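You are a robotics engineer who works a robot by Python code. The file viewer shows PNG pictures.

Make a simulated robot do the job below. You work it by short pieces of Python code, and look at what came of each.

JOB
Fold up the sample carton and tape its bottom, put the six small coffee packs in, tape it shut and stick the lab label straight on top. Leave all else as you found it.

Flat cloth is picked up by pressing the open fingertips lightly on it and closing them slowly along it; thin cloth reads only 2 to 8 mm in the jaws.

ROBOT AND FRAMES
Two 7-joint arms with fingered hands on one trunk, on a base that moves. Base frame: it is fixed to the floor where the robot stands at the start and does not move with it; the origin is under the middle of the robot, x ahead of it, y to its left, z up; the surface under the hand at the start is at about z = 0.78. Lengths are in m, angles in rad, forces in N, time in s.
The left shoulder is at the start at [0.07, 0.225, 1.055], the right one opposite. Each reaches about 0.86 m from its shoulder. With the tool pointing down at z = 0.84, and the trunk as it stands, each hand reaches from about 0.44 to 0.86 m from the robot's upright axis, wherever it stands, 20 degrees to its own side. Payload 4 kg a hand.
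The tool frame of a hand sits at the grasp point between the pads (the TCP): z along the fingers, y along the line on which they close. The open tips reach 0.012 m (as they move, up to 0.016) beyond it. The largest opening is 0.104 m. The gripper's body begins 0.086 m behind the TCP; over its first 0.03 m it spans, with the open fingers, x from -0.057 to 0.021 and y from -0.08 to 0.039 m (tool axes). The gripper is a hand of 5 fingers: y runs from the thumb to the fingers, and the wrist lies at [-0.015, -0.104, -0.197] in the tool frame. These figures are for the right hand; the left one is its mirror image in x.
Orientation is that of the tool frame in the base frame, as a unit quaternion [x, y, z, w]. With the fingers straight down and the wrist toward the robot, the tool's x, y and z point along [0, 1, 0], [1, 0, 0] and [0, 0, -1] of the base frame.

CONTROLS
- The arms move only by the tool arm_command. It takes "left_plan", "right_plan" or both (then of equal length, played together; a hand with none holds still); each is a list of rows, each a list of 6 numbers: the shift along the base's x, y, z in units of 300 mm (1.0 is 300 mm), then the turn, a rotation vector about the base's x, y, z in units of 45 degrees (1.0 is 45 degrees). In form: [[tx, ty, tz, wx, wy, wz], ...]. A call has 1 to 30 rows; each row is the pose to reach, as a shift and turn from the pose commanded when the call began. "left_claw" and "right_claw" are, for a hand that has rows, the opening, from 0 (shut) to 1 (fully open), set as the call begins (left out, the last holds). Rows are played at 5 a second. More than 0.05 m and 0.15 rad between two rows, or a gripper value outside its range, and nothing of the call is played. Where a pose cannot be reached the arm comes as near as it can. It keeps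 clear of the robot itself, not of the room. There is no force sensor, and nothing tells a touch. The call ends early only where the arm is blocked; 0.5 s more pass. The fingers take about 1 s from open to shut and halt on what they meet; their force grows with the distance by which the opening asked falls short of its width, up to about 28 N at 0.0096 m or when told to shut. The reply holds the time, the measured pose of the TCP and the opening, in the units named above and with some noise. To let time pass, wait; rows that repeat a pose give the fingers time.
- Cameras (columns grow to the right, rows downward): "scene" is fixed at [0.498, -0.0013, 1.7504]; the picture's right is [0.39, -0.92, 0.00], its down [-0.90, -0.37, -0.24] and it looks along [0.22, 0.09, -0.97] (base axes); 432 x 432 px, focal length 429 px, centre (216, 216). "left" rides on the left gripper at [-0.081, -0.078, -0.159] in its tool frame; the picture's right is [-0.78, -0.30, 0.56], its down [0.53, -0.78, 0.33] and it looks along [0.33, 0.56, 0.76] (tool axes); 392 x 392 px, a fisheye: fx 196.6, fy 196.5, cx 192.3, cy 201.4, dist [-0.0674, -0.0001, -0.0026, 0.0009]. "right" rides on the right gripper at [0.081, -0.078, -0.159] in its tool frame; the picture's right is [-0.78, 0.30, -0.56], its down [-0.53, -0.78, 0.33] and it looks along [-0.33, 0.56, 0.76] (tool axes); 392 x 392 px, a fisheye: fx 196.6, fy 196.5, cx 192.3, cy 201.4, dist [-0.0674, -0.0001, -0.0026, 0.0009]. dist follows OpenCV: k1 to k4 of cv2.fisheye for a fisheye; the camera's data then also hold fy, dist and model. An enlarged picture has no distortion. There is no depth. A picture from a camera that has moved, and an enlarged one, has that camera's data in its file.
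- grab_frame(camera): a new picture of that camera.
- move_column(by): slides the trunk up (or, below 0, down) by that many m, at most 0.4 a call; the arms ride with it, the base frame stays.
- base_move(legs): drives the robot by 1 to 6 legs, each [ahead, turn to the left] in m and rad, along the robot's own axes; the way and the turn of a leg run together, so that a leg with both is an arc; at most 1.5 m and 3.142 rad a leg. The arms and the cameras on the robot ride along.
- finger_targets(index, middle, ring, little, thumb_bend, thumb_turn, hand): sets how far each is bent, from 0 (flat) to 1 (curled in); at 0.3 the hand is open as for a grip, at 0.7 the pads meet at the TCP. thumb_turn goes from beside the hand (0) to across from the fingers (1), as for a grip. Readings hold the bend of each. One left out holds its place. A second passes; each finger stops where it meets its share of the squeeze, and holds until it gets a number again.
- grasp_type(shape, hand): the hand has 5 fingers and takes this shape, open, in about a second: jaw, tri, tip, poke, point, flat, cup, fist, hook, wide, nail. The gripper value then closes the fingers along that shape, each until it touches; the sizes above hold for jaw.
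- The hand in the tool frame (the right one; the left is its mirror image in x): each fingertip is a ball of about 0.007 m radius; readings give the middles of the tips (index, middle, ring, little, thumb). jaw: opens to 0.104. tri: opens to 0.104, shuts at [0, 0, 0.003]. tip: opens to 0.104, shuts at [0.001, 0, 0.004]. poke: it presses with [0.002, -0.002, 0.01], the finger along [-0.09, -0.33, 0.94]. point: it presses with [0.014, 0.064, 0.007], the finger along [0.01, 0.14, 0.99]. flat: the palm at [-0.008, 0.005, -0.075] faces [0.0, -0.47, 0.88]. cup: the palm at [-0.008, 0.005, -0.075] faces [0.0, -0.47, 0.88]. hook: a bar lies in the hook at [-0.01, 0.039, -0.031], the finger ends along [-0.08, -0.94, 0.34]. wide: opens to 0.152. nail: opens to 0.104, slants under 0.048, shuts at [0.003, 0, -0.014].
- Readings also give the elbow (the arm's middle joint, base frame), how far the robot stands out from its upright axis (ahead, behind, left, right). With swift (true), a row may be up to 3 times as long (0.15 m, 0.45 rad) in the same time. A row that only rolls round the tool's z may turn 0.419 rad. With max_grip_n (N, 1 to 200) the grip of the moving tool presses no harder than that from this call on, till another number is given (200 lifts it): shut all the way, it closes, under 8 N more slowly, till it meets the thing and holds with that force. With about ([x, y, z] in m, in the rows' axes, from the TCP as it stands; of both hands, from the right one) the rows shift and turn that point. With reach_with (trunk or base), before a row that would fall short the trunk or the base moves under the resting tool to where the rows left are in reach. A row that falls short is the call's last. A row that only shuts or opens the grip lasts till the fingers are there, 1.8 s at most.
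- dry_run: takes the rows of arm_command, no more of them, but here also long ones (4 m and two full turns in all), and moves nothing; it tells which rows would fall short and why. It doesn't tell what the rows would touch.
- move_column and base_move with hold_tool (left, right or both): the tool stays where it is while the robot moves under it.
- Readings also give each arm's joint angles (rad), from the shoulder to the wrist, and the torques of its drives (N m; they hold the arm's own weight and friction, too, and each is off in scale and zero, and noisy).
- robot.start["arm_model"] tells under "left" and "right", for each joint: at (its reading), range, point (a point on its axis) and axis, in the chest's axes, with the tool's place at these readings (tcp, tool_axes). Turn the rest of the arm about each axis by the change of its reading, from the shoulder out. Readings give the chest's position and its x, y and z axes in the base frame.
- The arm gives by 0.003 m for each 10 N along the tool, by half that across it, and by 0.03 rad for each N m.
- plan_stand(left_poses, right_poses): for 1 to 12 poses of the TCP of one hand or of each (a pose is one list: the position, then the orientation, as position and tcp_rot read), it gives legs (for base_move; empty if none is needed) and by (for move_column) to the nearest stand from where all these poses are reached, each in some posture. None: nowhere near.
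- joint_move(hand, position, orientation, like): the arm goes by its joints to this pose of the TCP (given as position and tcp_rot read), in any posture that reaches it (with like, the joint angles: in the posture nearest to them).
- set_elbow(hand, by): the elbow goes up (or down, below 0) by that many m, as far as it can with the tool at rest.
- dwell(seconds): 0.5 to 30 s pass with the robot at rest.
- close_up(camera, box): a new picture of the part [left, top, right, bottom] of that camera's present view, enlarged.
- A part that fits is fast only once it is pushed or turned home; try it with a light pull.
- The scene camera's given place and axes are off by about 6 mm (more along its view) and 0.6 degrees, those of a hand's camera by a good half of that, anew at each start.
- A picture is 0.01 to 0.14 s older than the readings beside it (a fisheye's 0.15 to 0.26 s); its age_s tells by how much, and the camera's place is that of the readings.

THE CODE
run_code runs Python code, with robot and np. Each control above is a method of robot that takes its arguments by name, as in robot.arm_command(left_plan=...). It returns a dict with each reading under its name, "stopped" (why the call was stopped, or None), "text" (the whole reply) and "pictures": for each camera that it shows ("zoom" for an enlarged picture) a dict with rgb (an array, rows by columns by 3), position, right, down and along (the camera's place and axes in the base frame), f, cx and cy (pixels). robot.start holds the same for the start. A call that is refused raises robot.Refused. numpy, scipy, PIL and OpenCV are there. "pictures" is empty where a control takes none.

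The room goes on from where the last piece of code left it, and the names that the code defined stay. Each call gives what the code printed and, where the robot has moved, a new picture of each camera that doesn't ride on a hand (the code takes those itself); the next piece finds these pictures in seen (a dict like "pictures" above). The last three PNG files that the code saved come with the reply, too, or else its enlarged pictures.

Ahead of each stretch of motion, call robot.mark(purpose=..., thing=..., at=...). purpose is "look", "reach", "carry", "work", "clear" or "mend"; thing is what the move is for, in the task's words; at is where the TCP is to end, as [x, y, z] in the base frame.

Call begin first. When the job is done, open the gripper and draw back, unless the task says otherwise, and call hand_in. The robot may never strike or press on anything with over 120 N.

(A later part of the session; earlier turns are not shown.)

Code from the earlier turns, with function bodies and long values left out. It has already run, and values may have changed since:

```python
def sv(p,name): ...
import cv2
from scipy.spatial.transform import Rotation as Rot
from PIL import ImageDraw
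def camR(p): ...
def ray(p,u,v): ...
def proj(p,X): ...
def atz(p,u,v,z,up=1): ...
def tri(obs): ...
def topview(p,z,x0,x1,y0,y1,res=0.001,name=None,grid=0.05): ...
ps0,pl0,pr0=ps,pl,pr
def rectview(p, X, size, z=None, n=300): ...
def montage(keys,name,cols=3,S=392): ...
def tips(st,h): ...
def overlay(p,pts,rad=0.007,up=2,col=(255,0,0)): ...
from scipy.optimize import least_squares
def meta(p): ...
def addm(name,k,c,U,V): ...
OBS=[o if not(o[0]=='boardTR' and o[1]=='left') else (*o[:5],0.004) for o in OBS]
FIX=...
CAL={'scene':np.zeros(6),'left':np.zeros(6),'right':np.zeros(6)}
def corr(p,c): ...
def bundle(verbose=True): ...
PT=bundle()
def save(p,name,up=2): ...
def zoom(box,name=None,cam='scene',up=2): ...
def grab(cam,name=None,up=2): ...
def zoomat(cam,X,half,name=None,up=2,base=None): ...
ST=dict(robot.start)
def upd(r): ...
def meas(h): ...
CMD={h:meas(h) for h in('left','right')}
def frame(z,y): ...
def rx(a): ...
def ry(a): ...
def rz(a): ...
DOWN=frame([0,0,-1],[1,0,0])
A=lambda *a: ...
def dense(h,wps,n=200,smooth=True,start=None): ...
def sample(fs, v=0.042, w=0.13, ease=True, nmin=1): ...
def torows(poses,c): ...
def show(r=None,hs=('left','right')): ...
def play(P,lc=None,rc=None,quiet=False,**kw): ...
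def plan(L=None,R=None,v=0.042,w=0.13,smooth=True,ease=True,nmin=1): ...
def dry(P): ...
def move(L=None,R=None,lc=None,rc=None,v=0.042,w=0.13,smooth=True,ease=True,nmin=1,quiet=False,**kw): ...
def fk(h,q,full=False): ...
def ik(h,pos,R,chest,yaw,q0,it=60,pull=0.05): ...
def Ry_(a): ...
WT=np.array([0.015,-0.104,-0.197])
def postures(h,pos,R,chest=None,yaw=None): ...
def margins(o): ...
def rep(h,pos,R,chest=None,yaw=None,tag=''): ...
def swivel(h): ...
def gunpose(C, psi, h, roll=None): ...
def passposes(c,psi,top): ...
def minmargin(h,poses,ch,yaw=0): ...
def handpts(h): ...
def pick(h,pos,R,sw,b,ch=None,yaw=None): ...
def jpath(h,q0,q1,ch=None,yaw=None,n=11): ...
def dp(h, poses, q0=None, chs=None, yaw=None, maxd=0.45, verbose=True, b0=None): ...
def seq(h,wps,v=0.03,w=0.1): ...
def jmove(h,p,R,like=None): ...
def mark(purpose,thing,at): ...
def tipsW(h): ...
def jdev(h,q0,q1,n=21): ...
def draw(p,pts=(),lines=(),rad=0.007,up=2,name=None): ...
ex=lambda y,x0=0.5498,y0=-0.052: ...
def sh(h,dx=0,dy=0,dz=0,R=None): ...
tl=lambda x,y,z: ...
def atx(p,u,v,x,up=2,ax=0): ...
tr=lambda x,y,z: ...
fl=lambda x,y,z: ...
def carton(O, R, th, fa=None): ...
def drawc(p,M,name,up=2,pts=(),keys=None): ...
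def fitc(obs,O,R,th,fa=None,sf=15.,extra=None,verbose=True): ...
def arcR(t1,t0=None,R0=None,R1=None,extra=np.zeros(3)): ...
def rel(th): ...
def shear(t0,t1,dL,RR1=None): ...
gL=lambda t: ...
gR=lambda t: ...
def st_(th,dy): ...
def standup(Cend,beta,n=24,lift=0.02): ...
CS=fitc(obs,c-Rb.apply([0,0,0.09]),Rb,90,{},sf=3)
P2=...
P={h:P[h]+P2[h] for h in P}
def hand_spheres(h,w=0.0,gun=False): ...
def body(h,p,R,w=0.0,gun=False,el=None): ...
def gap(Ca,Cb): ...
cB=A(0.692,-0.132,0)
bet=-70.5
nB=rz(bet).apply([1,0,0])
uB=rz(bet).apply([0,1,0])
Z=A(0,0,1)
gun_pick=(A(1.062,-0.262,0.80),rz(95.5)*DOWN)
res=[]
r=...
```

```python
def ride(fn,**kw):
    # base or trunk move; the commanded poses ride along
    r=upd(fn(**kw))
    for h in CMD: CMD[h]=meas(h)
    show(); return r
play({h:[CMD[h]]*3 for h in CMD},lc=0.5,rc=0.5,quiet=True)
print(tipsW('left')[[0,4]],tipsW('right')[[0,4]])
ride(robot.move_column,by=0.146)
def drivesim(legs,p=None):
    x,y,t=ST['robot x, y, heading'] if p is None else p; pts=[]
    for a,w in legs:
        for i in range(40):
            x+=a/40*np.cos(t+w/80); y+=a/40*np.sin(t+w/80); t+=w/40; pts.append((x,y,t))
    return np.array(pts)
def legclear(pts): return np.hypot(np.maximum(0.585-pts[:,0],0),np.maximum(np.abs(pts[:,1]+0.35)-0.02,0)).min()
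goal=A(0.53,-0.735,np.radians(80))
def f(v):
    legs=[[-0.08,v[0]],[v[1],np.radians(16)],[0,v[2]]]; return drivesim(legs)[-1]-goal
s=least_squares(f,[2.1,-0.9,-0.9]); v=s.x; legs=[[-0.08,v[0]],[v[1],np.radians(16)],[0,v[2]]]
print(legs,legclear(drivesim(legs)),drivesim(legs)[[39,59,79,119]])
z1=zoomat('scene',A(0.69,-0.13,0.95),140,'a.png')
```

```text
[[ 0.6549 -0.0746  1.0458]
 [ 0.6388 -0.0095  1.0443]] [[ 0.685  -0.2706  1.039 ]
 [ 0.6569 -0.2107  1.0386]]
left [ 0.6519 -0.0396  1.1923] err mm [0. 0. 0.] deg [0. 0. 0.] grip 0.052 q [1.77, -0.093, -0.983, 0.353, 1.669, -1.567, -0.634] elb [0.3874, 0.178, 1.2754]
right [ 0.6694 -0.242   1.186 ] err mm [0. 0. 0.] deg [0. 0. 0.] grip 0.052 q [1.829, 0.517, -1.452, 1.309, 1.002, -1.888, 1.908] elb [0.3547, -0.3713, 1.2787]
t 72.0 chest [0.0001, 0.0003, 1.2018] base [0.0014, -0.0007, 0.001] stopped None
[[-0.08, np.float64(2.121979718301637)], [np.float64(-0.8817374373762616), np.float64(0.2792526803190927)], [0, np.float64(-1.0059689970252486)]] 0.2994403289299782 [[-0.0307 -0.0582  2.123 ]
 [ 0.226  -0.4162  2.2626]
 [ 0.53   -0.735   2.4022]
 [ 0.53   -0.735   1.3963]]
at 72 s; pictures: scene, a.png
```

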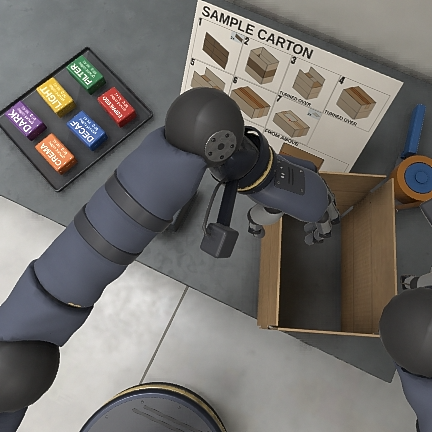

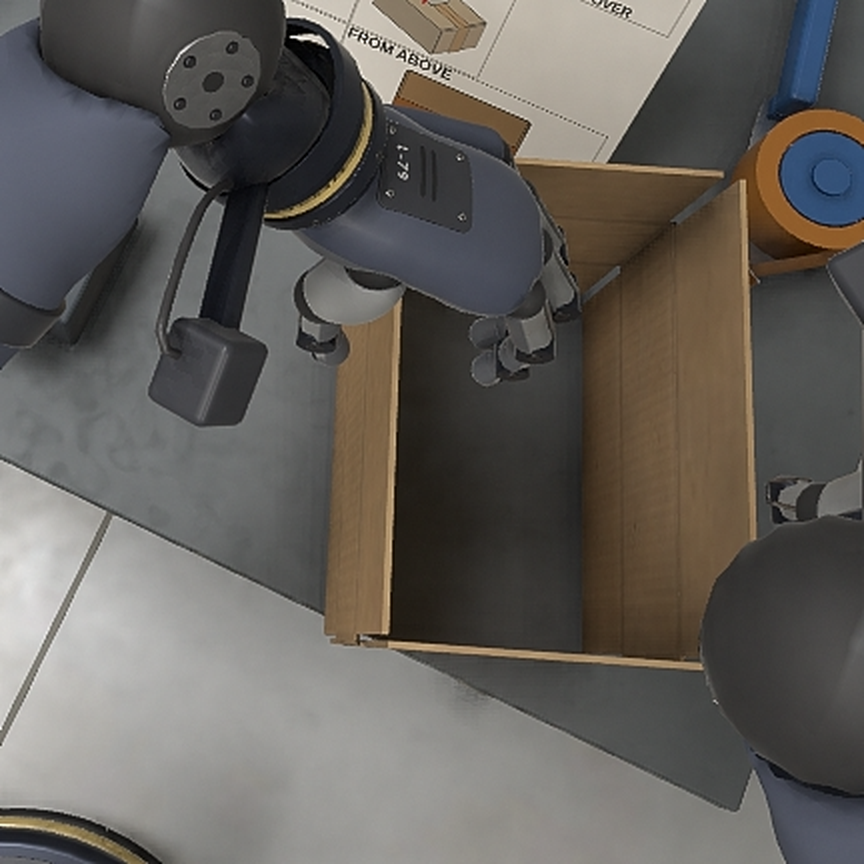

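```python
for arc in(40,50,60):
    def f(v):
        legs=[[-0.08,v[0]],[v[1],np.radians(arc)],[0,v[2]]]; return drivesim(legs)[-1]-goal
    v=least_squares(f,[2.0,-0.9,-0.9]).x; legs=[[-0.08,float(v[0])],[float(v[1]),float(np.radians(arc))],[0,float(v[2])]]
    c=legclear(drivesim(legs)); print(legs,c)
    if c>0.35: break
mark('reach','sample carton (short flaps) and tape tool',cB+uB*0.16+Z*1.05)
ride(robot.base_move,legs=legs)
gl=grab('left','b.png'); gr=grab('right','c.png'); z1=grab('scene','a.png')
```

```text
[[-0.08, 1.9176267457116074], [-0.902826872961478, 0.6981317007977318], [0, -1.220495044913929]] 0.33385132395256295
[[-0.08, 1.8322202092244986], [-0.9160078809735263, 0.8726646259971648], [0, -1.3096214336242775]] 0.34636920442326935
[[-0.08, 1.746646434663263], [-0.931956791234953, 1.0471975511965976], [0, -1.3985805842643981]] 0.3570563743111598
left [ 0.6895 -0.1248  1.1934] err mm [0. 0. 0.] deg [0. 0. 0.] grip 0.052 q [1.773, -0.094, -0.976, 0.349, 1.665, -1.569, -0.635] elb [0.4213, -0.3383, 1.2778]
right [ 0.8901 -0.1485  1.1862] err mm [0. 0. 0.] deg [0. 0. 0.] grip 0.052 q [1.827, 0.515, -1.443, 1.302, 1.002, -1.892, 1.902] elb [0.9523, -0.4817, 1.2791]
t 84.8 chest [0.5157, -0.753, 1.203] base [0.5171, -0.7574, 1.368] stopped None
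at 85 s; pictures: scene, b.png, c.png, a.png
```

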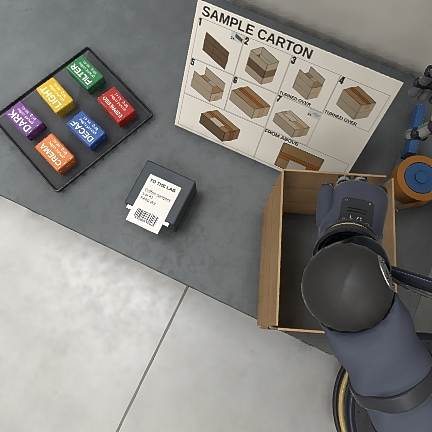

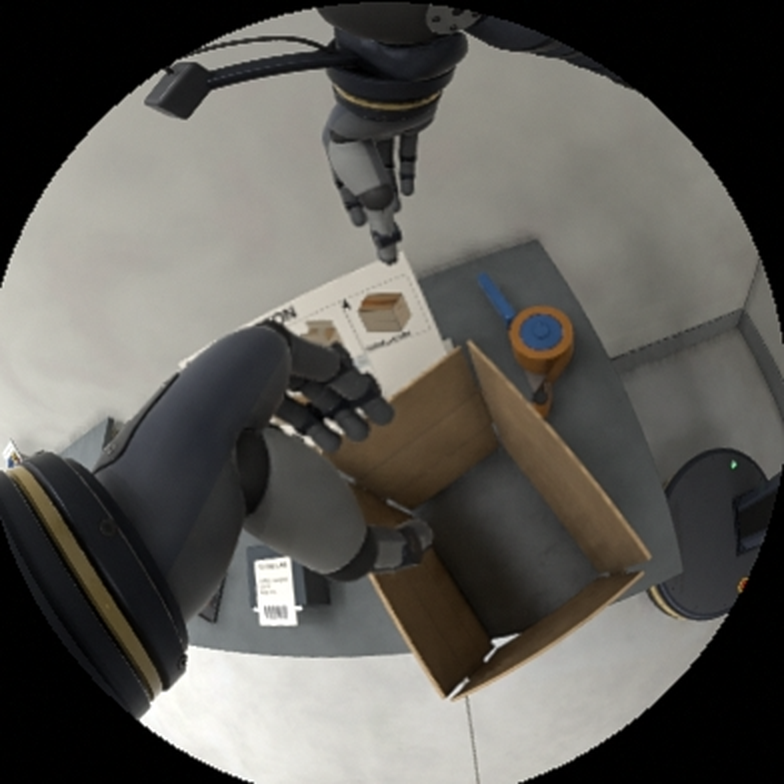

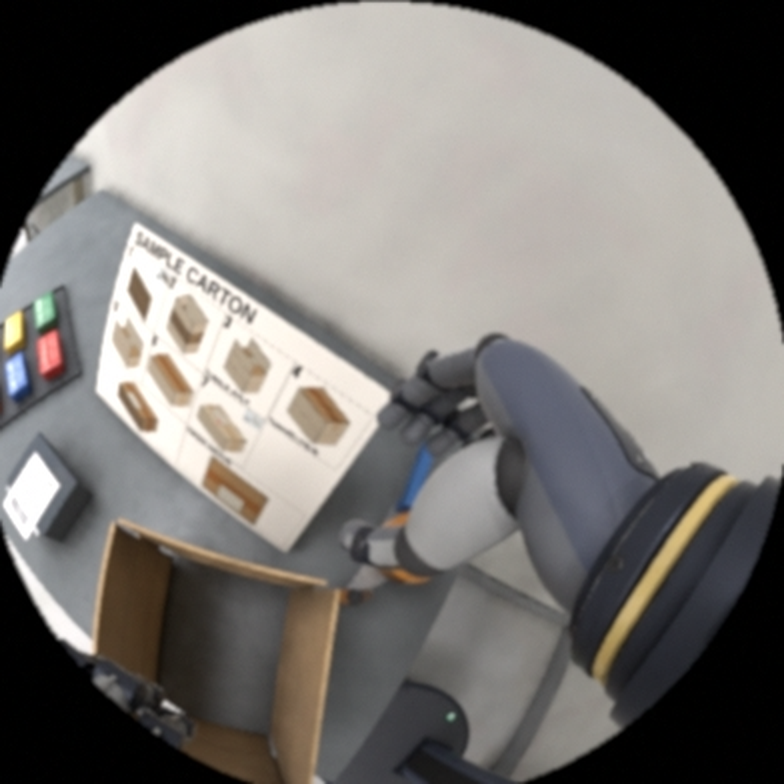

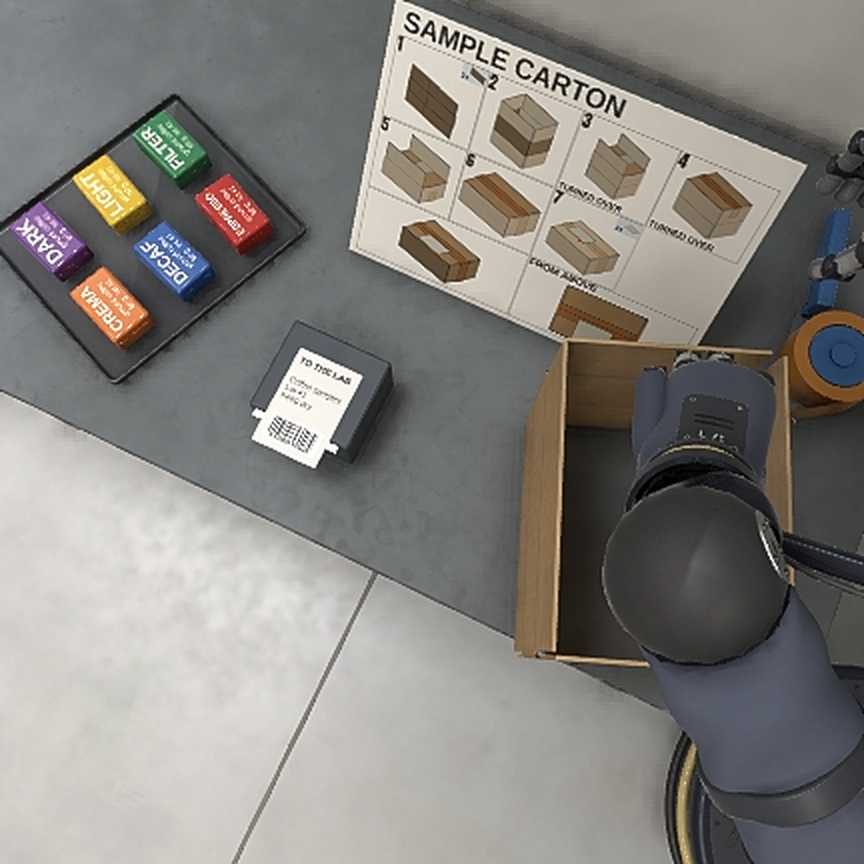

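```python
patches={}
rawzoom=lambda cam,box:robot.close_up(camera=cam,box=[int(b) for b in box])['pictures']['zoom']
keys=[]
for cam,base,names in(('right',gr,['boardL','boardR','boardTR','labFR']),('left',gl,['labNL','labFR'])):
    for n in names:
        u,v=proj(base,PT[n]); hh=14
        l=int(min(max(u-hh,0),392-2*hh)); t=int(min(max(v-hh,0),392-2*hh))
        p=rawzoom(cam,[l,t,l+2*hh,t+2*hh]); q=corr(p,CAL[cam]); uv=proj(q,PT[n])
        im=p['rgb'].copy(); cv2.drawMarker(im,(int(round(uv[0])),int(round(uv[1]))),(255,0,0),cv2.MARKER_CROSS,15,1); p=dict(p); p['rgb']=im
        patches[n,cam]=p; keys.append((n,cam)); print(n,cam,uv,'mm/px',1000*((PT[n]-q['position'])@q['along'])/q['f'])
montage(keys,'a.png')
obs=[(z1,566,343,2,'BLn',2),(z1,557,655,2,'BLn',3),(z1,772,353,2,'TSn',2),(z1,514,653,2,'BLf',3),
(gl,470,342,2,'TLn',3),(gl,650,558,2,'TLn',2),(gl,641,575,2,'BSn',3),(gl,447,697,2,'BLn',3),(gl,455,698,2,'BSn',2),(gl,462,346,2,'TSn',2),
(gr,336,588,2,'TLn',3),(gr,119,521,2,'TSn',3),(gr,326,584,2,'TSn',2)]
CS=fitc(obs,CS[0]-Z*0.011,CS[1],90,{},sf=3,extra=lambda M:[(M[k][i][2]-0.782)/0.002 for k in('BLf','TLf') for i in(2,3)]); M=carton(*CS)
def boxframe(M):
    c=(M['BL'].mean(0)+M['TL'].mean(0))/2; u=M['BL'][1]-M['BL'][0]; u[2]=0; u/=np.linalg.norm(u); return c*A(1,1,0),u,np.cross(u,Z)
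print(boxframe(M))
```

```text
boardL right [229.134  200.9996] mm/px 0.40997644314383747
boardR right [209.7521 188.0878] mm/px 0.3564852480953712
boardTR right [195.5874 197.155 ] mm/px 0.270780526710503
labFR right [234.3935 185.1128] mm/px 0.4718456547187498
labNL left [215.7385 179.4365] mm/px 0.3642909328447504
labFR left [208.599  188.4604] mm/px 0.3879324186360722
O [ 0.6627 -0.0476  0.9237] euler zyx [ 54.6  89.8 125.4] theta 90.1 {'BLn': 1.5, 'TSn': 0.2, 'TLn': -2.9, 'BSn': -0.9, 'BLf': -1.4, 'TSf': 0.0, 'TLf': 0.0, 'BSf': 0.0}
res mm [0.1, 0.8, 1.7, 0.2, 2.4, 1.3, 3.8, 0.9, 2.5, 2.1, 2.5, 0.9, 2.3]
(array([ 0.6924, -0.1326,  0.    ]), array([0.9445, 0.3285, 0.    ]), array([ 0.3285, -0.9445,  0.    ]))
at 85 s; pictures: a.png
```

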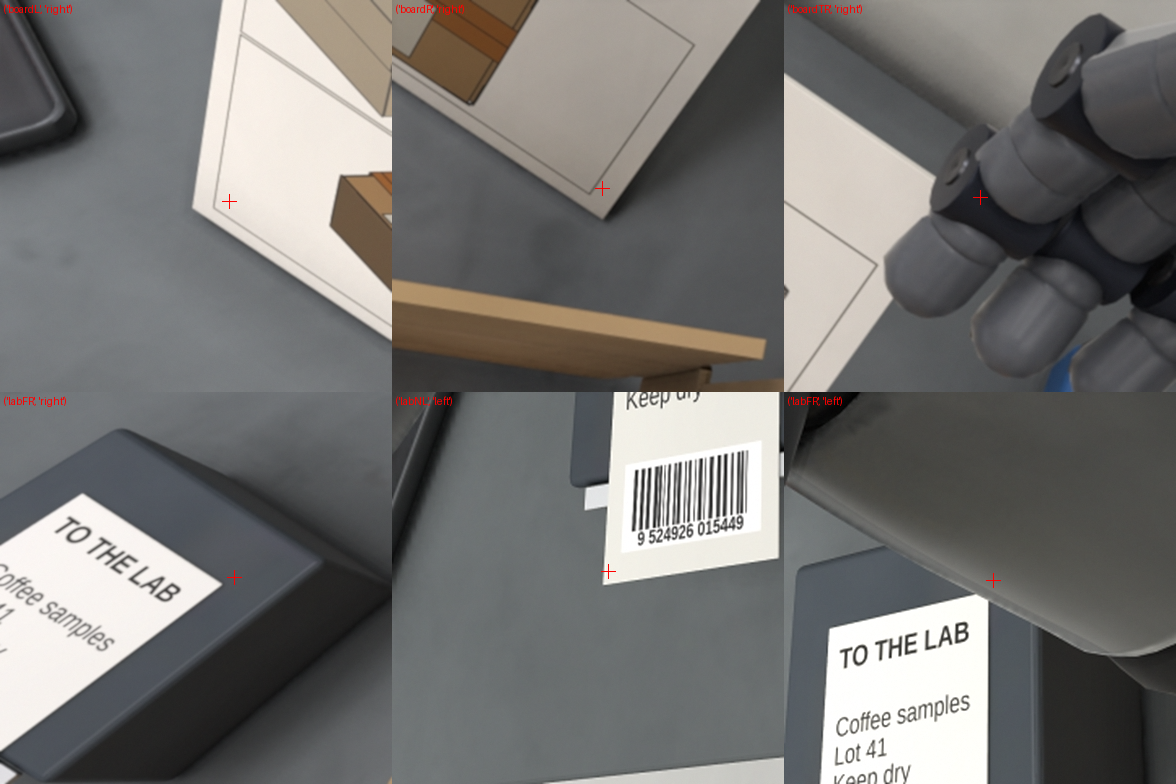

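```python
for n,c,u,v in[('boardL','right',214,207),('boardR','right',198,194),('labFR','right',222,192),('labNL','left',211,192)]:
    OBS.append((n,c,meta(patches[n,c]),u,v,0.001))
CAL_old={k:v.copy() for k,v in CAL.items()}
PT=bundle(); SC=corr(ps0,CAL['scene'])
```

```text
{'scene': array([ 0.0033, -0.0061,  0.0054, -0.0096, -0.0009,  0.0087]), 'left': array([-0.0005,  0.002 ,  0.0014, -0.0026, -0.0019,  0.0011]), 'right': array([-0.0007,  0.0002, -0.0046, -0.0028,  0.0006, -0.001 ])}
boardL [0.9048 0.2645 0.8   ] [0.3, 0.4, 0.6, 0.5]
boardR [ 0.8896 -0.1341  0.7981] [0.3, 0.2, 0.2, 0.7]
boardTR [ 1.0346 -0.1498  1.0502] [0.3, 1.3, 0.3]
farL [0.8318 0.1166 0.7959] [0.1, 0.1, 0.1]
labFR [0.7424 0.1777 0.8634] [0.3, 0.1, 0.1, 0.6]
labNL [0.6324 0.2578 0.8631] [0.2, 0.1, 0.1, 0.6]
nearL [0.5594 0.1274 0.7945] [0.2, 0.1, 0.2]
nearLb [0.5554 0.1275 0.7907] [0.3, 0.1, 0.4]
slotF1 [ 0.8252 -0.0558  0.8007] [0.2, 0.1, 0.1]
slotF2 [ 0.829  -0.0622  0.8007] [0.1, 0.2, 0.2]
slotN1 [ 0.5525 -0.0453  0.7988] [0.1, 0.1, 0.1]
slotN2 [ 0.5487 -0.0513  0.7996] [0.2, 0.1, 0.1]
[0.2, 2.7, 0.6, 1.5, 2.4, 0.9, 1.7, 1.3]
at 85 s; pictures: none, as the robot has not moved
```

```python
CAL_new={k:v.copy() for k,v in CAL.items()}
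p=rawzoom('scene',[372,70,432,150]); 
im=overlay(corr(p,CAL_old['scene']),tipsW('right'),col=(255,0,0)); d=ImageDraw.Draw(im); q=corr(p,CAL_new['scene'])
for X in tipsW('right'):
    u,v=(proj(q,X)+.5)*2-.5; r=0.007*q['f']/((X-q['position'])@q['along'])*2; d.ellipse([u-r,v-r,u+r,v+r],outline=(0,255,0))
im.save('a.png'); pS=p; print(p['rgb'].shape,tipsW('right'))
```

```text
(432, 432, 3) [[ 0.9207 -0.1376  1.184 ]
 [ 0.9242 -0.153   1.1807]
 [ 0.9263 -0.1707  1.1789]
 [ 0.9317 -0.1874  1.186 ]
 [ 0.8564 -0.1529  1.184 ]]
at 85 s; pictures: a.png
```

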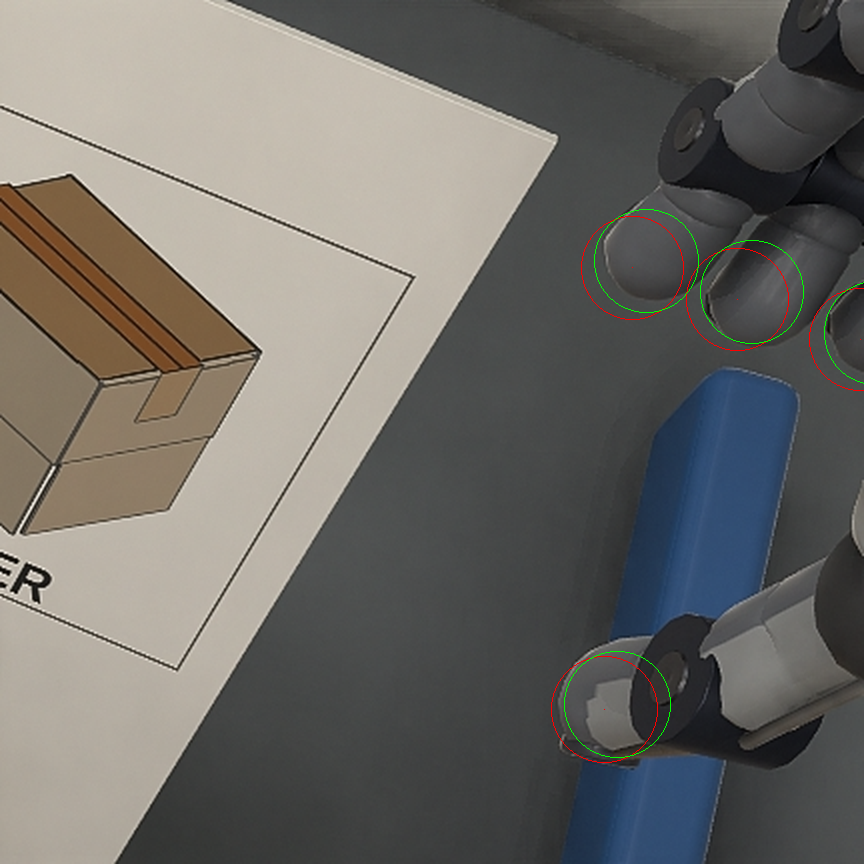

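```python
T=tipsW('right'); hh_=lambda u:(u+.5)/2-.5
FIX+=[(T[0],'scene',meta(pS),hh_(654),hh_(250),0.0015),(T[1],'scene',meta(pS),hh_(758),hh_(292),0.0015),(T[4],'scene',meta(pS),hh_(612),hh_(700),0.0015)]
ZPRI={'nearLb':(0.7855,0.0015)}
def bundle(verbose=True):
    names=sorted({o[0] for o in OBS}); idx={n:i for i,n in enumerate(names)}
    X0=[tri([(corr(o[2],CAL[o[1]]),o[3],o[4],1) for o in OBS if o[0]==n])[0] for n in names]
    cams=['scene','left','right']; vk=lambda c,p:(c,)+tuple(np.round(p['position'],3))
    views=sorted({vk(o[1],o[2]) for o in OBS if o[1]!='scene'}); vi={v:i for i,v in enumerate(views)}; nv=len(views)
    def res(x):
        C={c:x[6*i:6*i+6] for i,c in enumerate(cams)}; V=x[18:18+6*nv].reshape(-1,6); X=x[18+6*nv:].reshape(-1,3); r=[]
        for n,c,p,u,v,s in OBS:
            o,d=ray(corr(p,C[c]+(V[vi[vk(c,p)]] if c!='scene' else 0)),u,v); w=X[idx[n]]-o; r+=list((w-d*(w@d))/s)
        for P,c,p,u,v,s in FIX:
            o,d=ray(corr(p,C[c]),u,v); w=P-o; r+=list((w-d*(w@d))/s)
        r+=list(C['scene']/np.array([.005,.005,.009,.008,.008,.008]))
        for c in cams[1:]: r+=list(C[c]/np.array([.0025,.0025,.004,.005,.005,.005]))
        r+=list((V/np.array([.001]*3+[.003]*3)).ravel())
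        r+=[(X[idx[n]][2]-z)/s for n,(z,s) in ZPRI.items()]
        return np.array(r)
    s=least_squares(res,np.concatenate([CAL[c] for c in cams]+[np.zeros(6*nv)]+X0),loss='soft_l1',f_scale=2)
    for i,c in enumerate(cams): CAL[c]=s.x[6*i:6*i+6].copy()
    X=s.x[18+6*nv:].reshape(-1,3); r=res(s.x)
    if verbose:
        print(CAL); print(s.x[18:18+6*nv].reshape(-1,6))
        for n in names: print(n,X[idx[n]],[round(float(np.linalg.norm(r[3*i:3*i+3])*o[5]*1000),1) for i,o in enumerate(OBS) if o[0]==n])
        k=3*len(OBS); print([round(float(np.linalg.norm(r[k+3*i:k+3*i+3])*o[5]*1000),1) for i,o in enumerate(FIX)])
    return dict(zip(names,X))
PT=bundle(); SC=corr(ps0,CAL['scene'])
gl=grab('left');gr=grab('right');z1=grab('scene')
obs=[(z1,566,343,2,'BLn',2),(z1,557,655,2,'BLn',3),(z1,772,353,2,'TSn',2),(z1,514,653,2,'BLf',3),
(gl,470,342,2,'TLn',3),(gl,650,558,2,'TLn',2),(gl,641,575,2,'BSn',3),(gl,447,697,2,'BLn',3),(gl,455,698,2,'BSn',2),(gl,462,346,2,'TSn',2),
(gr,336,588,2,'TLn',3),(gr,119,521,2,'TSn',3),(gr,326,584,2,'TSn',2)]
CS=fitc(obs,CS[0],CS[1],90,{},sf=3); M=carton(*CS); print(M['BLf'],M['BLn']); print(boxframe(M))
```

```text
{'scene': array([ 0.0036, -0.0058,  0.0063, -0.01  , -0.0006,  0.0078]), 'left': array([-0.0006,  0.0024,  0.0038, -0.0005, -0.0029, -0.0003]), 'right': array([-0.0009,  0.0003, -0.0018, -0.0007,  0.0008, -0.0017])}
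[[ 0.0001  0.0001  0.      0.0004 -0.0007  0.0001]
 [ 0.0001 -0.0002  0.0002 -0.0015 -0.0006 -0.0001]
 [-0.0004  0.0002 -0.0002 -0.0002  0.002   0.0005]
 [ 0.0002 -0.0001  0.0001 -0.0001 -0.0017 -0.0011]]
boardL [0.9074 0.2658 0.7944] [0.2, 0.3, 0.5, 0.1]
boardR [ 0.8914 -0.1348  0.7927] [0.2, 0.1, 0.1, 0.3]
boardTR [ 1.0376 -0.1508  1.0454] [0.2, 1.7, 0.3]
farL [0.8336 0.1171 0.7908] [0.1, 0.0, 0.1]
labFR [0.744  0.1786 0.8588] [0.1, 0.1, 0.1, 0.4]
labNL [0.6334 0.259  0.8593] [0.1, 0.0, 0.1, 0.3]
nearL [0.5599 0.1281 0.7904] [0.2, 0.1, 0.2]
nearLb [0.556  0.1282 0.7861] [0.3, 0.2, 0.4]
slotF1 [ 0.8268 -0.056   0.7956] [0.2, 0.2, 0.0]
slotF2 [ 0.8306 -0.0624  0.7956] [0.1, 0.2, 0.1]
slotN1 [ 0.5528 -0.0453  0.7948] [0.1, 0.2, 0.1]
slotN2 [ 0.549  -0.0513  0.7956] [0.2, 0.1, 0.2]
[0.6, 2.3, 0.8, 1.7, 1.4, 1.0, 0.7, 0.9, 1.1, 0.8, 0.9]
O [ 0.6627 -0.0475  0.9211] euler zyx [ 39.4  89.7 110.2] theta 90.2 {'BLn': 1.3, 'TSn': -0.0, 'TLn': -3.4, 'BSn': -1.0, 'BLf': -1.8, 'TSf': 0.0, 'TLf': 0.0, 'BSf': 0.0}
res mm [0.1, 0.8, 0.7, 0.8, 2.1, 1.0, 3.2, 1.2, 2.2, 3.1, 2.6, 0.8, 1.8]
[[ 0.5425 -0.0892  0.8696]
 [ 0.7833 -0.0054  0.8707]
 [ 0.7827 -0.0025  0.7797]
 [ 0.5419 -0.0863  0.7786]] [[ 0.5421 -0.0895  0.9716]
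 [ 0.783  -0.0057  0.9727]
 [ 0.7833 -0.0079  1.0636]
 [ 0.5425 -0.0917  1.0625]]
(array([ 0.6926, -0.1323,  0.    ]), array([0.9445, 0.3286, 0.    ]), array([ 0.3286, -0.9445,  0.    ]))
at 85 s; pictures: none, as the robot has not moved
```

```python
cB,uB,nB=boxframe(M); bet=np.degrees(np.arctan2(nB[1],nB[0]))
def touch(h,R,hinge,d,phi,r,Lf=0.09,w=0.0,t=0.0015,lat=np.zeros(3)):
    # TCP so that the hand just touches the outer face of a flap; d: inward direction, phi from upright, r: TCP's place along the flap
    ph=np.radians(phi); e=np.sin(ph)*d+np.cos(ph)*Z; n=-np.cos(ph)*d+np.sin(ph)*Z
    C=hand_spheres(h,w); X=R.apply(C[:,:3]); s=X@e+r; q=X@n; rad=C[:,3].copy(); rad[rad<0.01]=0.008
    over=np.maximum(s-Lf,0)+np.maximum(-s,0); ok=over<rad
    need=(np.sqrt(np.maximum(rad**2-over**2,0))-q)[ok].max()
    return hinge+lat+e*r+n*(need+t)
RFs=rz(bet+90)*DOWN
def shortpath(h,sg,zh,phis,c,R,lat):
    return [(touch(h,R,c+sg*uB*0.129+Z*zh,-sg*uB,p,np.interp(p,[0,45,90,130],[0.074,0.068,0.06,0.056]),lat=lat),R) for p in phis]
phis=np.arange(0,131,10.); phis[-1]=128
FR=shortpath('right',1,0.970,phis,cB,RFs,-nB*0.015); FL=shortpath('left',-1,0.970,phis,cB,RFs,nB*0.015)
loc=lambda X:np.round([(X-cB)@uB,(X-cB)@nB,X[2]],3)
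for p,a,b in zip(phis,FL,FR): print(p,loc(a[0]),loc(b[0]),round(gap(body('left',*a),body('right',*b)),3))
apL=[(FL[0][0]-uB*0.02+Z*0.05,RFs),(FL[0][0]-uB*0.012,RFs)]; apR=[(FR[0][0]+uB*0.02+Z*0.05,RFs),(FR[0][0]+uB*0.012,RFs)]
P0=plan(L=apL,R=apR)
P1=sample({'left':dense('left',FL,start=apL[-1]),'right':dense('right',FR,start=apR[-1])},v=0.016)
r=dry({h:P0[h]+P1[h] for h in P0})
print(loc(CMD['left'][0]),loc(CMD['right'][0]),[loc(p) for p,_ in P0['left']])
```

```text
0.0 [-0.158  0.015  1.044] [ 0.158 -0.015  1.044] 0.156
10.0 [-0.139  0.015  1.046] [ 0.142 -0.015  1.046] 0.127
20.0 [-0.124  0.015  1.044] [ 0.126 -0.015  1.045] 0.102
30.0 [-0.109  0.015  1.04 ] [ 0.111 -0.015  1.04 ] 0.079
40.0 [-0.098  0.015  1.033] [ 0.1   -0.015  1.035] 0.061
50.0 [-0.088  0.015  1.026] [ 0.09  -0.015  1.027] 0.046
60.0 [-0.08   0.015  1.016] [ 0.081 -0.015  1.018] 0.034
70.0 [-0.074  0.015  1.006] [ 0.075 -0.015  1.007] 0.024
80.0 [-0.071  0.015  0.994] [ 0.071 -0.015  0.996] 0.018
90.0 [-0.069  0.015  0.984] [ 0.069 -0.015  0.984] 0.014
100.0 [-0.068  0.015  0.975] [ 0.069 -0.015  0.973] 0.012
110.0 [-0.069  0.015  0.966] [ 0.069 -0.015  0.964] 0.013
120.0 [-0.071  0.015  0.957] [ 0.072 -0.015  0.955] 0.017
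128.0 [-0.073  0.015  0.95 ] [ 0.075 -0.015  0.948] 0.021
22 rows: every row is in reach
left fingertips at the last pose, as now bent (base frame): [[0.662, -0.167, 0.947], [0.656, -0.151, 0.947], [0.652, -0.135, 0.951], [0.648, -0.12, 0.963], [0.597, -0.183, 0.948]]
right fingertips at the last pose, as now bent (base frame): [[0.789, -0.078, 0.945], [0.794, -0.094, 0.946], [0.8, -0.11, 0.949], [0.807, -0.123, 0.961], [0.727, -0.106, 0.946]]
[-0.    -0.008  1.193] [0.181 0.08  1.186] [array([-0.022, -0.006,  1.192]), array([-0.056, -0.001,  1.187]), array([-0.091,  0.003,  1.178]), array([-0.123,  0.007,  1.165]), array([-0.152,  0.011,  1.145]), array([-0.173,  0.014,  1.117]), array([-0.178,  0.015,  1.082]), array([-0.173,  0.015,  1.056]), array([-0.17 ,  0.015,  1.044])]
at 85 s; pictures: scene
```

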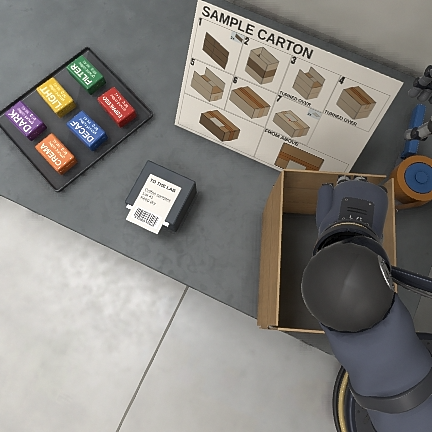

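```python
RFl=Rot.from_rotvec(nB*np.radians(12))*RFs; print(RFl.apply([0,0,1])@uB)
if RFl.apply([0,0,1])@uB<0: RFl=Rot.from_rotvec(-nB*np.radians(12))*RFs
FL=shortpath('left',-1,0.970,phis,cB,RFl,nB*0.015)
print([round(gap(body('left',*a),body('right',*b)),3) for a,b in zip(FL,FR)])
apL=[(FL[0][0]-uB*0.02+Z*0.05,RFl),(FL[0][0]-uB*0.012,RFl)]
mark('reach','sample carton (short flaps)',FR[0][0])
P0=plan(L=apL,R=apR)
P1=sample({'left':dense('left',FL[:10],start=apL[-1]),'right':dense('right',FR[:10],start=apR[-1])},v=0.016)
r=dry({h:P0[h]+P1[h] for h in P0})
if 'every row' in r['text']:
    play(P0,lc=0,rc=0,quiet=True)
    mark('work','sample carton (fold the short flaps)',FR[9][0])
    play(P1)
    gl=grab('left','b.png'); gr=grab('right','c.png'); z1=zoomat('scene',cB+Z*0.95,125,'a.png')
```

```text
0.20791169081775943
[np.float64(0.166), np.float64(0.139), np.float64(0.114), np.float64(0.092), np.float64(0.075), np.float64(0.06), np.float64(0.047), np.float64(0.038), np.float64(0.032), np.float64(0.027), np.float64(0.025), np.float64(0.026), np.float64(0.029), np.float64(0.034)]
18 rows: every row is in reach
left fingertips at the last pose, as now bent (base frame): [[0.666, -0.165, 0.99], [0.661, -0.149, 0.99], [0.655, -0.134, 0.994], [0.649, -0.119, 1.006], [0.602, -0.181, 0.977]]
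right fingertips at the last pose, as now bent (base frame): [[0.783, -0.08, 0.981], [0.789, -0.096, 0.982], [0.794, -0.112, 0.985], [0.802, -0.125, 0.997], [0.722, -0.108, 0.982]]
left [ 0.6332 -0.1705  0.99  ] err mm [ 0.8 -1.3  4.1] deg [ 0.1 -0.2  0.1] grip 0.0 q [1.098, 0.496, -1.037, 1.6, 1.234, -0.998, -0.108] elb [0.2292, -0.3447, 1.0839]
right [ 0.7529 -0.099   0.9877] err mm [ 0.  -3.5  3.2] deg [-0.  -0.4 -0.2] grip 0.0001 q [1.522, 0.072, -1.56, 0.902, 0.899, -1.726, 1.819] elb [0.8239, -0.4088, 1.1928]
t 89.4 chest [0.516, -0.7549, 1.2077] base [0.5171, -0.7573, 1.368] stopped None
at 89 s; pictures: scene, b.png, c.png, a.png
```

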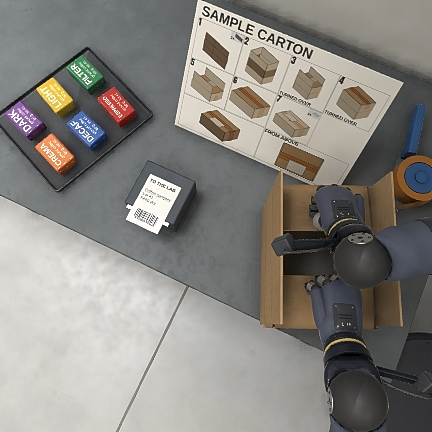

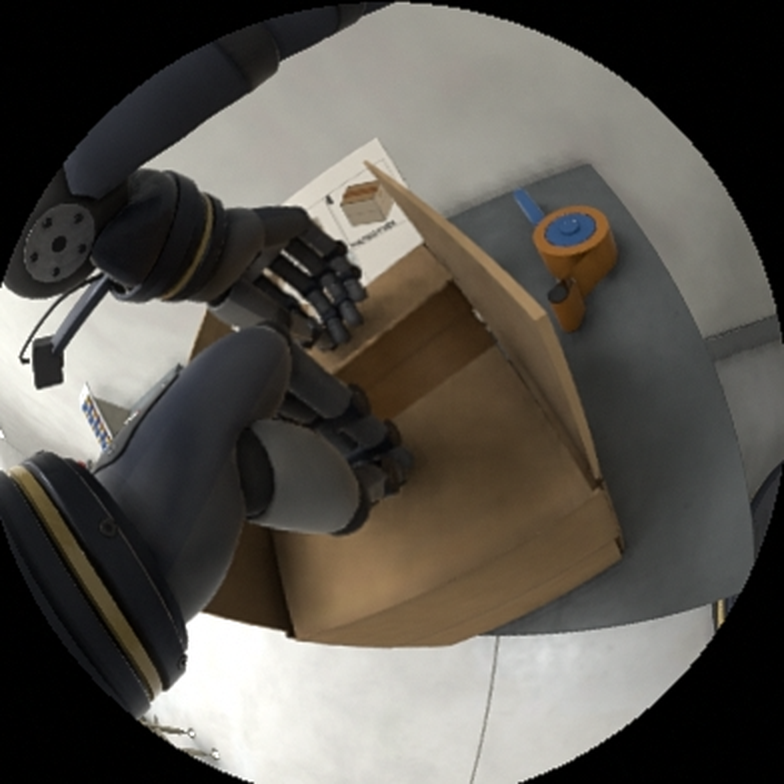

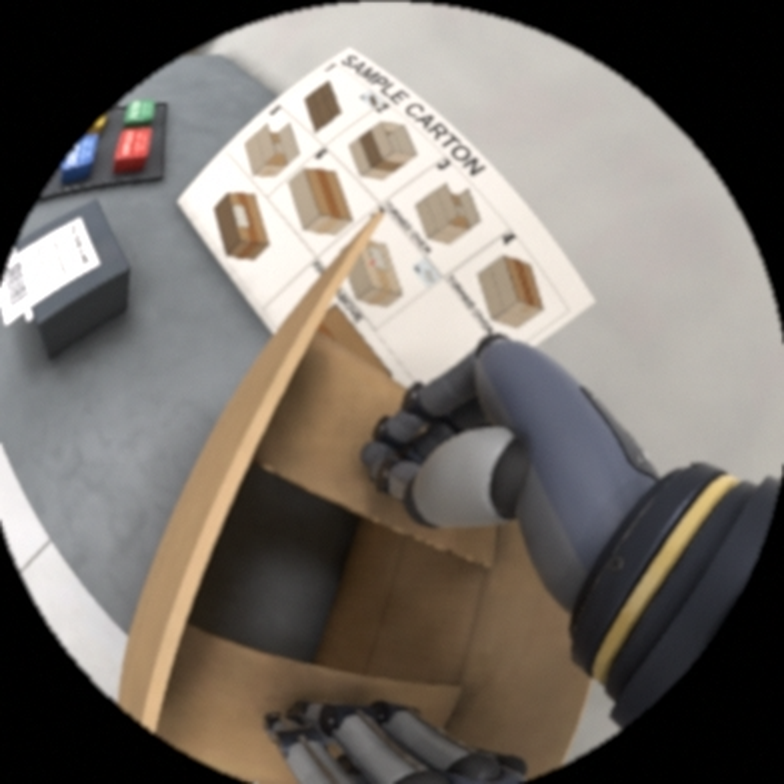

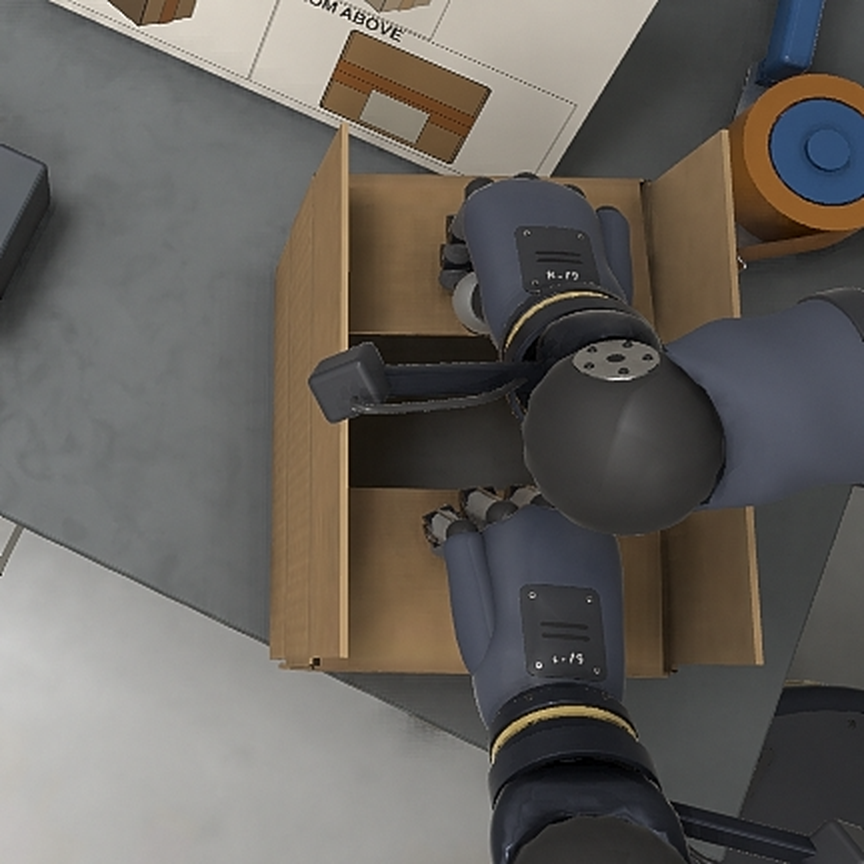

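```python
obs=[(z1,345,125,2,'BLn',2),(z1,344,657,2,'BLn',3),(z1,727,130,2,'TLn',3),(z1,760,664,2,'TLn',2),(z1,271,658,2,'BLf',3),(z1,668,675,2,'BS',0),(z1,644,180,2,'TS',1),
(gl,365,161,2,'TLn',3),(gl,541,313,2,'TLn',2),(gl,451,282,2,'TSn',2),(gl,500,345,2,'BSn',3),(gl,603,488,2,'BS',0),(gl,297,639,2,'BS',1),(gl,622,551,2,'BSf',3),
(gr,380,209,2,'BLn',2),(gr,148,733,2,'BLn',3),(gr,262,468,2,'TSn',3),(gr,491,567,2,'TSn',2),(gr,460,688,2,'BSn',3),(gr,189,627,2,'BSn',2)]
CS=fitc(obs,CS[0],CS[1],90,{'TSn':85,'BSn':85},sf=6); M=carton(*CS); print(boxframe(M),M['TSn'],M['BSn'])
drawc(gl,M,'a.png');drawc(gr,M,'b.png')
print(ST['left_joint torques'],ST['right_joint torques'],tipsW('left'),tipsW('right'))
```

```text
O [ 0.6696 -0.0504  0.919 ] euler zyx [-83.2  89.3 -14. ] theta 90.6 {'BLn': -0.4, 'TSn': 84.5, 'TLn': -4.8, 'BSn': 82.8, 'BLf': -3.7, 'TSf': 0.0, 'TLf': 0.0, 'BSf': 3.2}
res mm [3.6, 2.3, 0.9, 1.4, 0.5, 2.7, 2.1, 2.5, 2.8, 2.4, 1.7, 1.8, 2.9, 0.3, 0.8, 53.8, 15.8, 2.1, 4.0, 13.3]
(array([ 0.7025, -0.1342,  0.    ]), array([0.935 , 0.3547, 0.    ]), array([ 0.3547, -0.935 ,  0.    ])) [[ 0.7927 -0.0063  0.9667]
 [ 0.8562 -0.1683  0.9687]
 [ 0.7727 -0.2009  0.9776]
 [ 0.7093 -0.0389  0.9756]] [[ 0.6121 -0.2609  0.9694]
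 [ 0.5486 -0.0989  0.9674]
 [ 0.6318 -0.0662  0.9785]
 [ 0.6952 -0.2282  0.9805]]
[13.88, -0.92, 5.39, 2.55, 0.22, 0.55, 0.26] [17.96, -1.8, 3.71, 0.99, 0.05, 0.28, -0.11] [[ 0.6408 -0.1741  0.9863]
 [ 0.6296 -0.1617  0.9877]
 [ 0.6274 -0.1441  0.9902]
 [ 0.6227 -0.1291  1.0028]
 [ 0.6339 -0.1718  0.9888]] [[ 0.7598 -0.0906  0.9831]
 [ 0.7587 -0.1085  0.984 ]
 [ 0.7648 -0.1247  0.988 ]
 [ 0.7718 -0.1369  0.9996]
 [ 0.7567 -0.0979  0.9875]]
at 89 s; pictures: a.png, b.png
```

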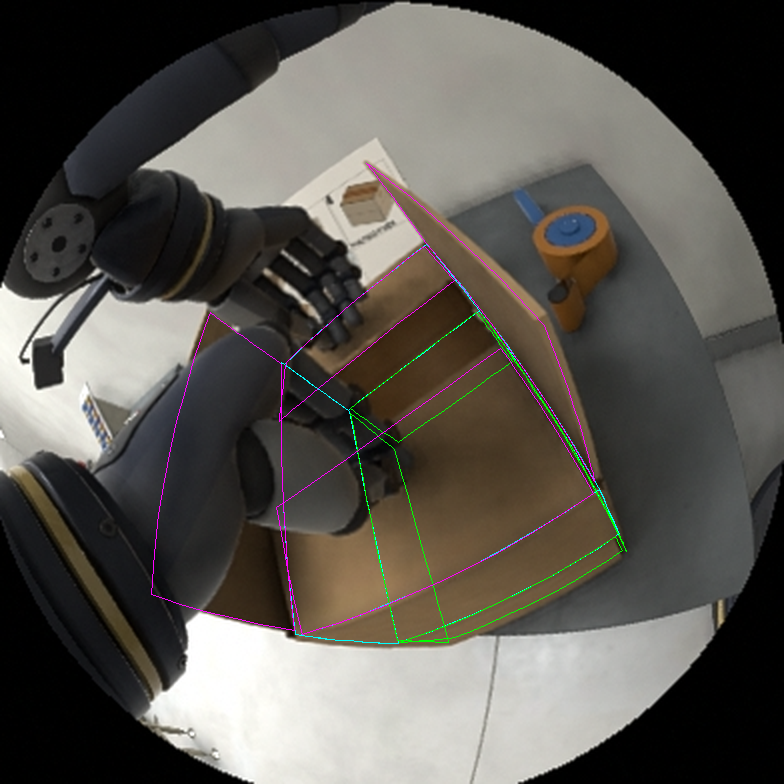

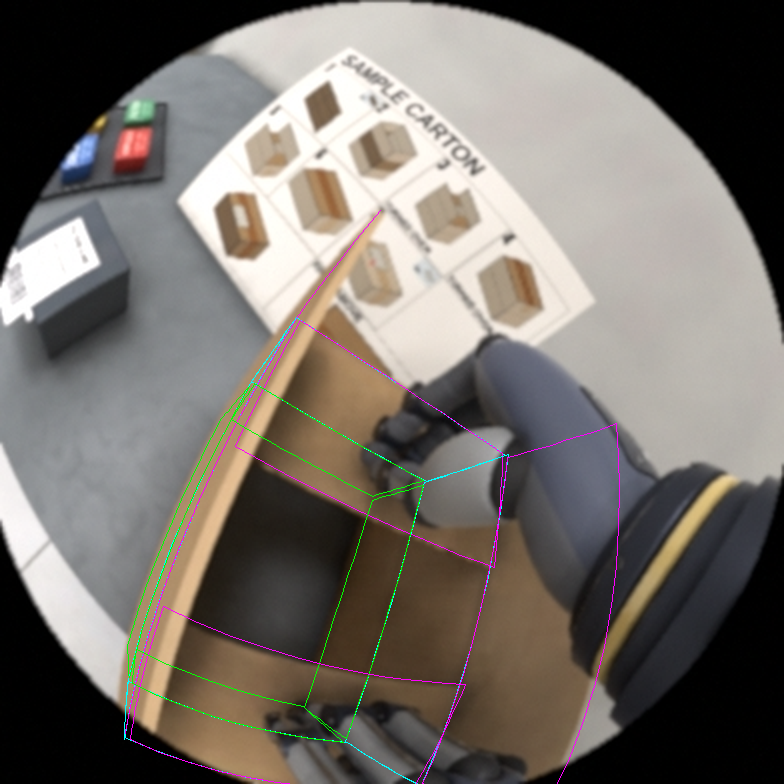

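```python
cB,uB,nB=boxframe(M); bet=np.degrees(np.arctan2(nB[1],nB[0]))
def sp(h,sg,p,R,lat,r=0.06): return (touch(h,R,cB+sg*uB*0.129+Z*0.968,-sg*uB,p,r,lat=lat)-Z*0.002,R)
L_=[sp('left',-1,p,RFl,nB*0.012) for p in(98,108)]; R_=[sp('right',1,p,RFs,-nB*0.015) for p in(98,108)]
print(loc(CMD['left'][0]),[loc(p) for p,_ in L_],loc(CMD['right'][0]),[loc(p) for p,_ in R_])
move(L=L_,R=R_,v=0.007)
print(ST['left_joint torques'],ST['right_joint torques'])
gl=grab('left','b.png'); gr=grab('right','c.png'); drawc(gl,M,'b.png');drawc(gr,M,'c.png')
```

```text
[-0.078  0.008  0.986] [array([-0.067,  0.012,  0.974]), array([-0.066,  0.012,  0.964])] [ 0.061 -0.018  0.984] [array([ 0.068, -0.015,  0.971]), array([ 0.067, -0.015,  0.961])]
left [ 0.646  -0.1708  0.9683] err mm [ 1.4 -1.8  4. ] deg [ 0.  -0.1  0. ] grip 0.0 q [1.072, 0.459, -1.058, 1.564, 1.199, -0.963, -0.115] elb [0.239, -0.3456, 1.0695]
right [ 0.7605 -0.097   0.9646] err mm [ 0.3 -0.8  3.3] deg [ 0.1 -0.3 -0.1] grip 0.0001 q [1.484, 0.082, -1.566, 0.895, 0.878, -1.689, 1.826] elb [0.8259, -0.4123, 1.1799]
t 91.1 chest [0.5156, -0.7549, 1.2077] base [0.5171, -0.7574, 1.368] stopped None
[14.99, -0.73, 5.63, 1.65, -0.04, 0.56, 0.13] [17.78, -0.7, 3.2, 0.38, -0.21, -0.07, -0.15]
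at 91 s; pictures: scene, b.png, c.png
```

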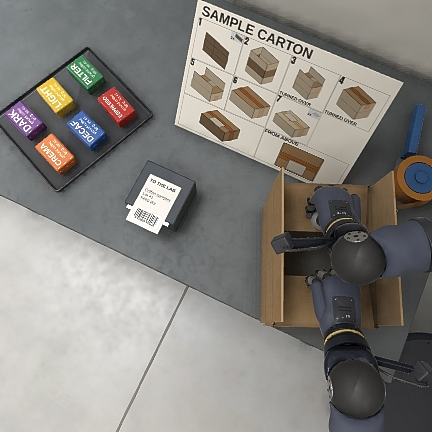

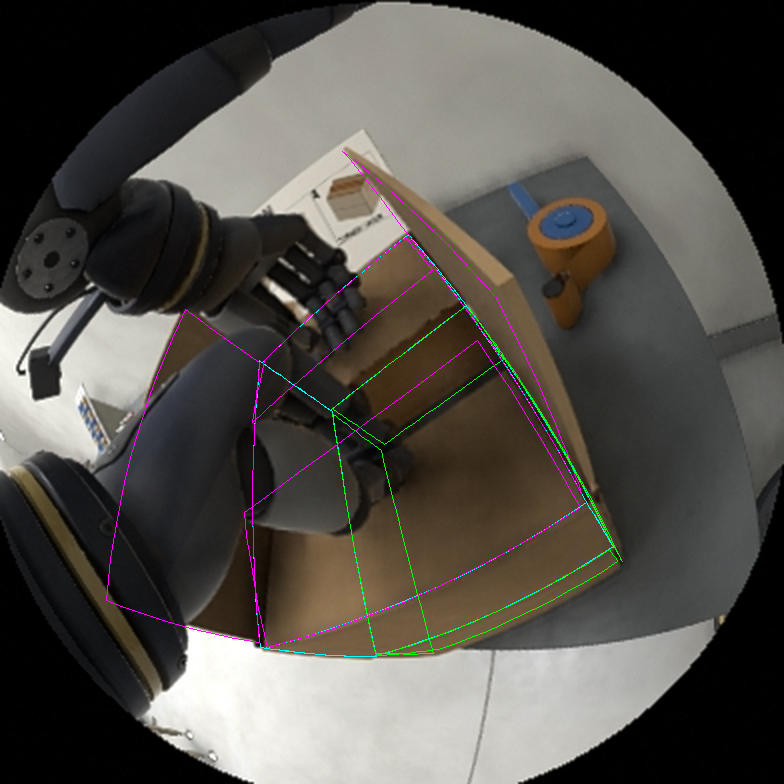

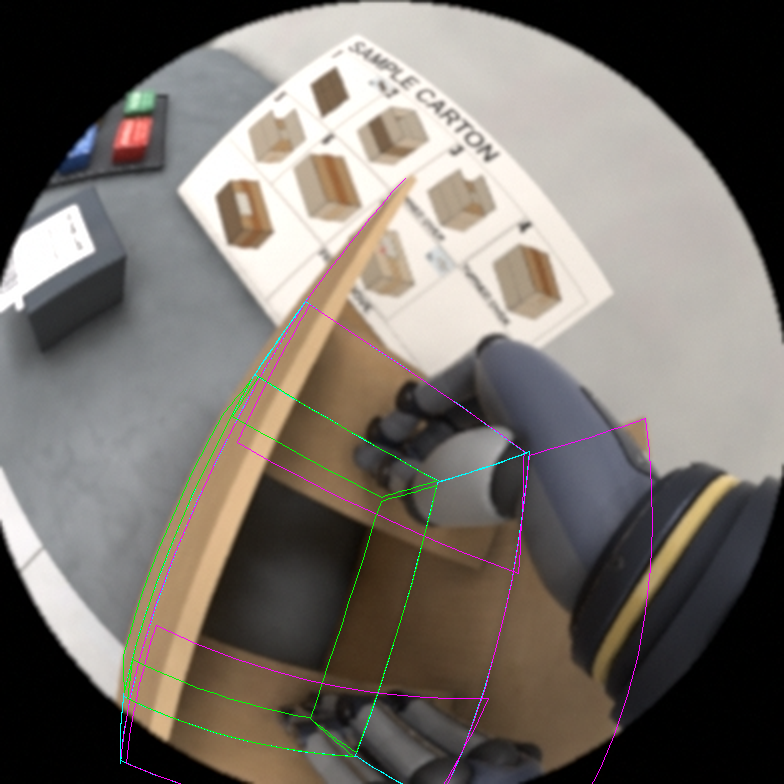

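```python
L_=[sp('left',-1,p,RFl,nB*0.012,0.058) for p in(120,131)]; R_=[sp('right',1,p,RFs,-nB*0.015,0.058) for p in(120,131)]
print([loc(p) for p,_ in L_],[loc(p) for p,_ in R_])
move(L=L_,R=R_,v=0.008)
gl=grab('left','b.png'); gr=grab('right','c.png')
M2=carton(CS[0],CS[1],CS[2],{**CS[3],'TSn':128,'BSn':128}); drawc(gl,M2,'b.png',keys=['TSn','BSn']);drawc(gr,M2,'c.png',keys=['TSn','BSn'])
```

```text
[array([-0.069,  0.012,  0.953]), array([-0.073,  0.012,  0.943])] [array([ 0.071, -0.015,  0.951]), array([ 0.074, -0.015,  0.94 ])]
left [ 0.6419 -0.1743  0.9463] err mm [ 3.  -3.2  3.8] deg [ 0.2 -0.3 -0. ] grip 0.0 q [1.03, 0.473, -1.065, 1.567, 1.185, -0.927, -0.136] elb [0.2305, -0.3549, 1.0616]
right [ 0.7672 -0.0949  0.9433] err mm [ 0.5 -1.1  2.9] deg [ 0.1 -0.3 -0.1] grip 0.0001 q [1.45, 0.075, -1.573, 0.857, 0.857, -1.648, 1.817] elb [0.8236, -0.4115, 1.1703]
t 92.6 chest [0.5158, -0.7551, 1.2077] base [0.5171, -0.7574, 1.368] stopped None
at 93 s; pictures: scene, b.png, c.png
```

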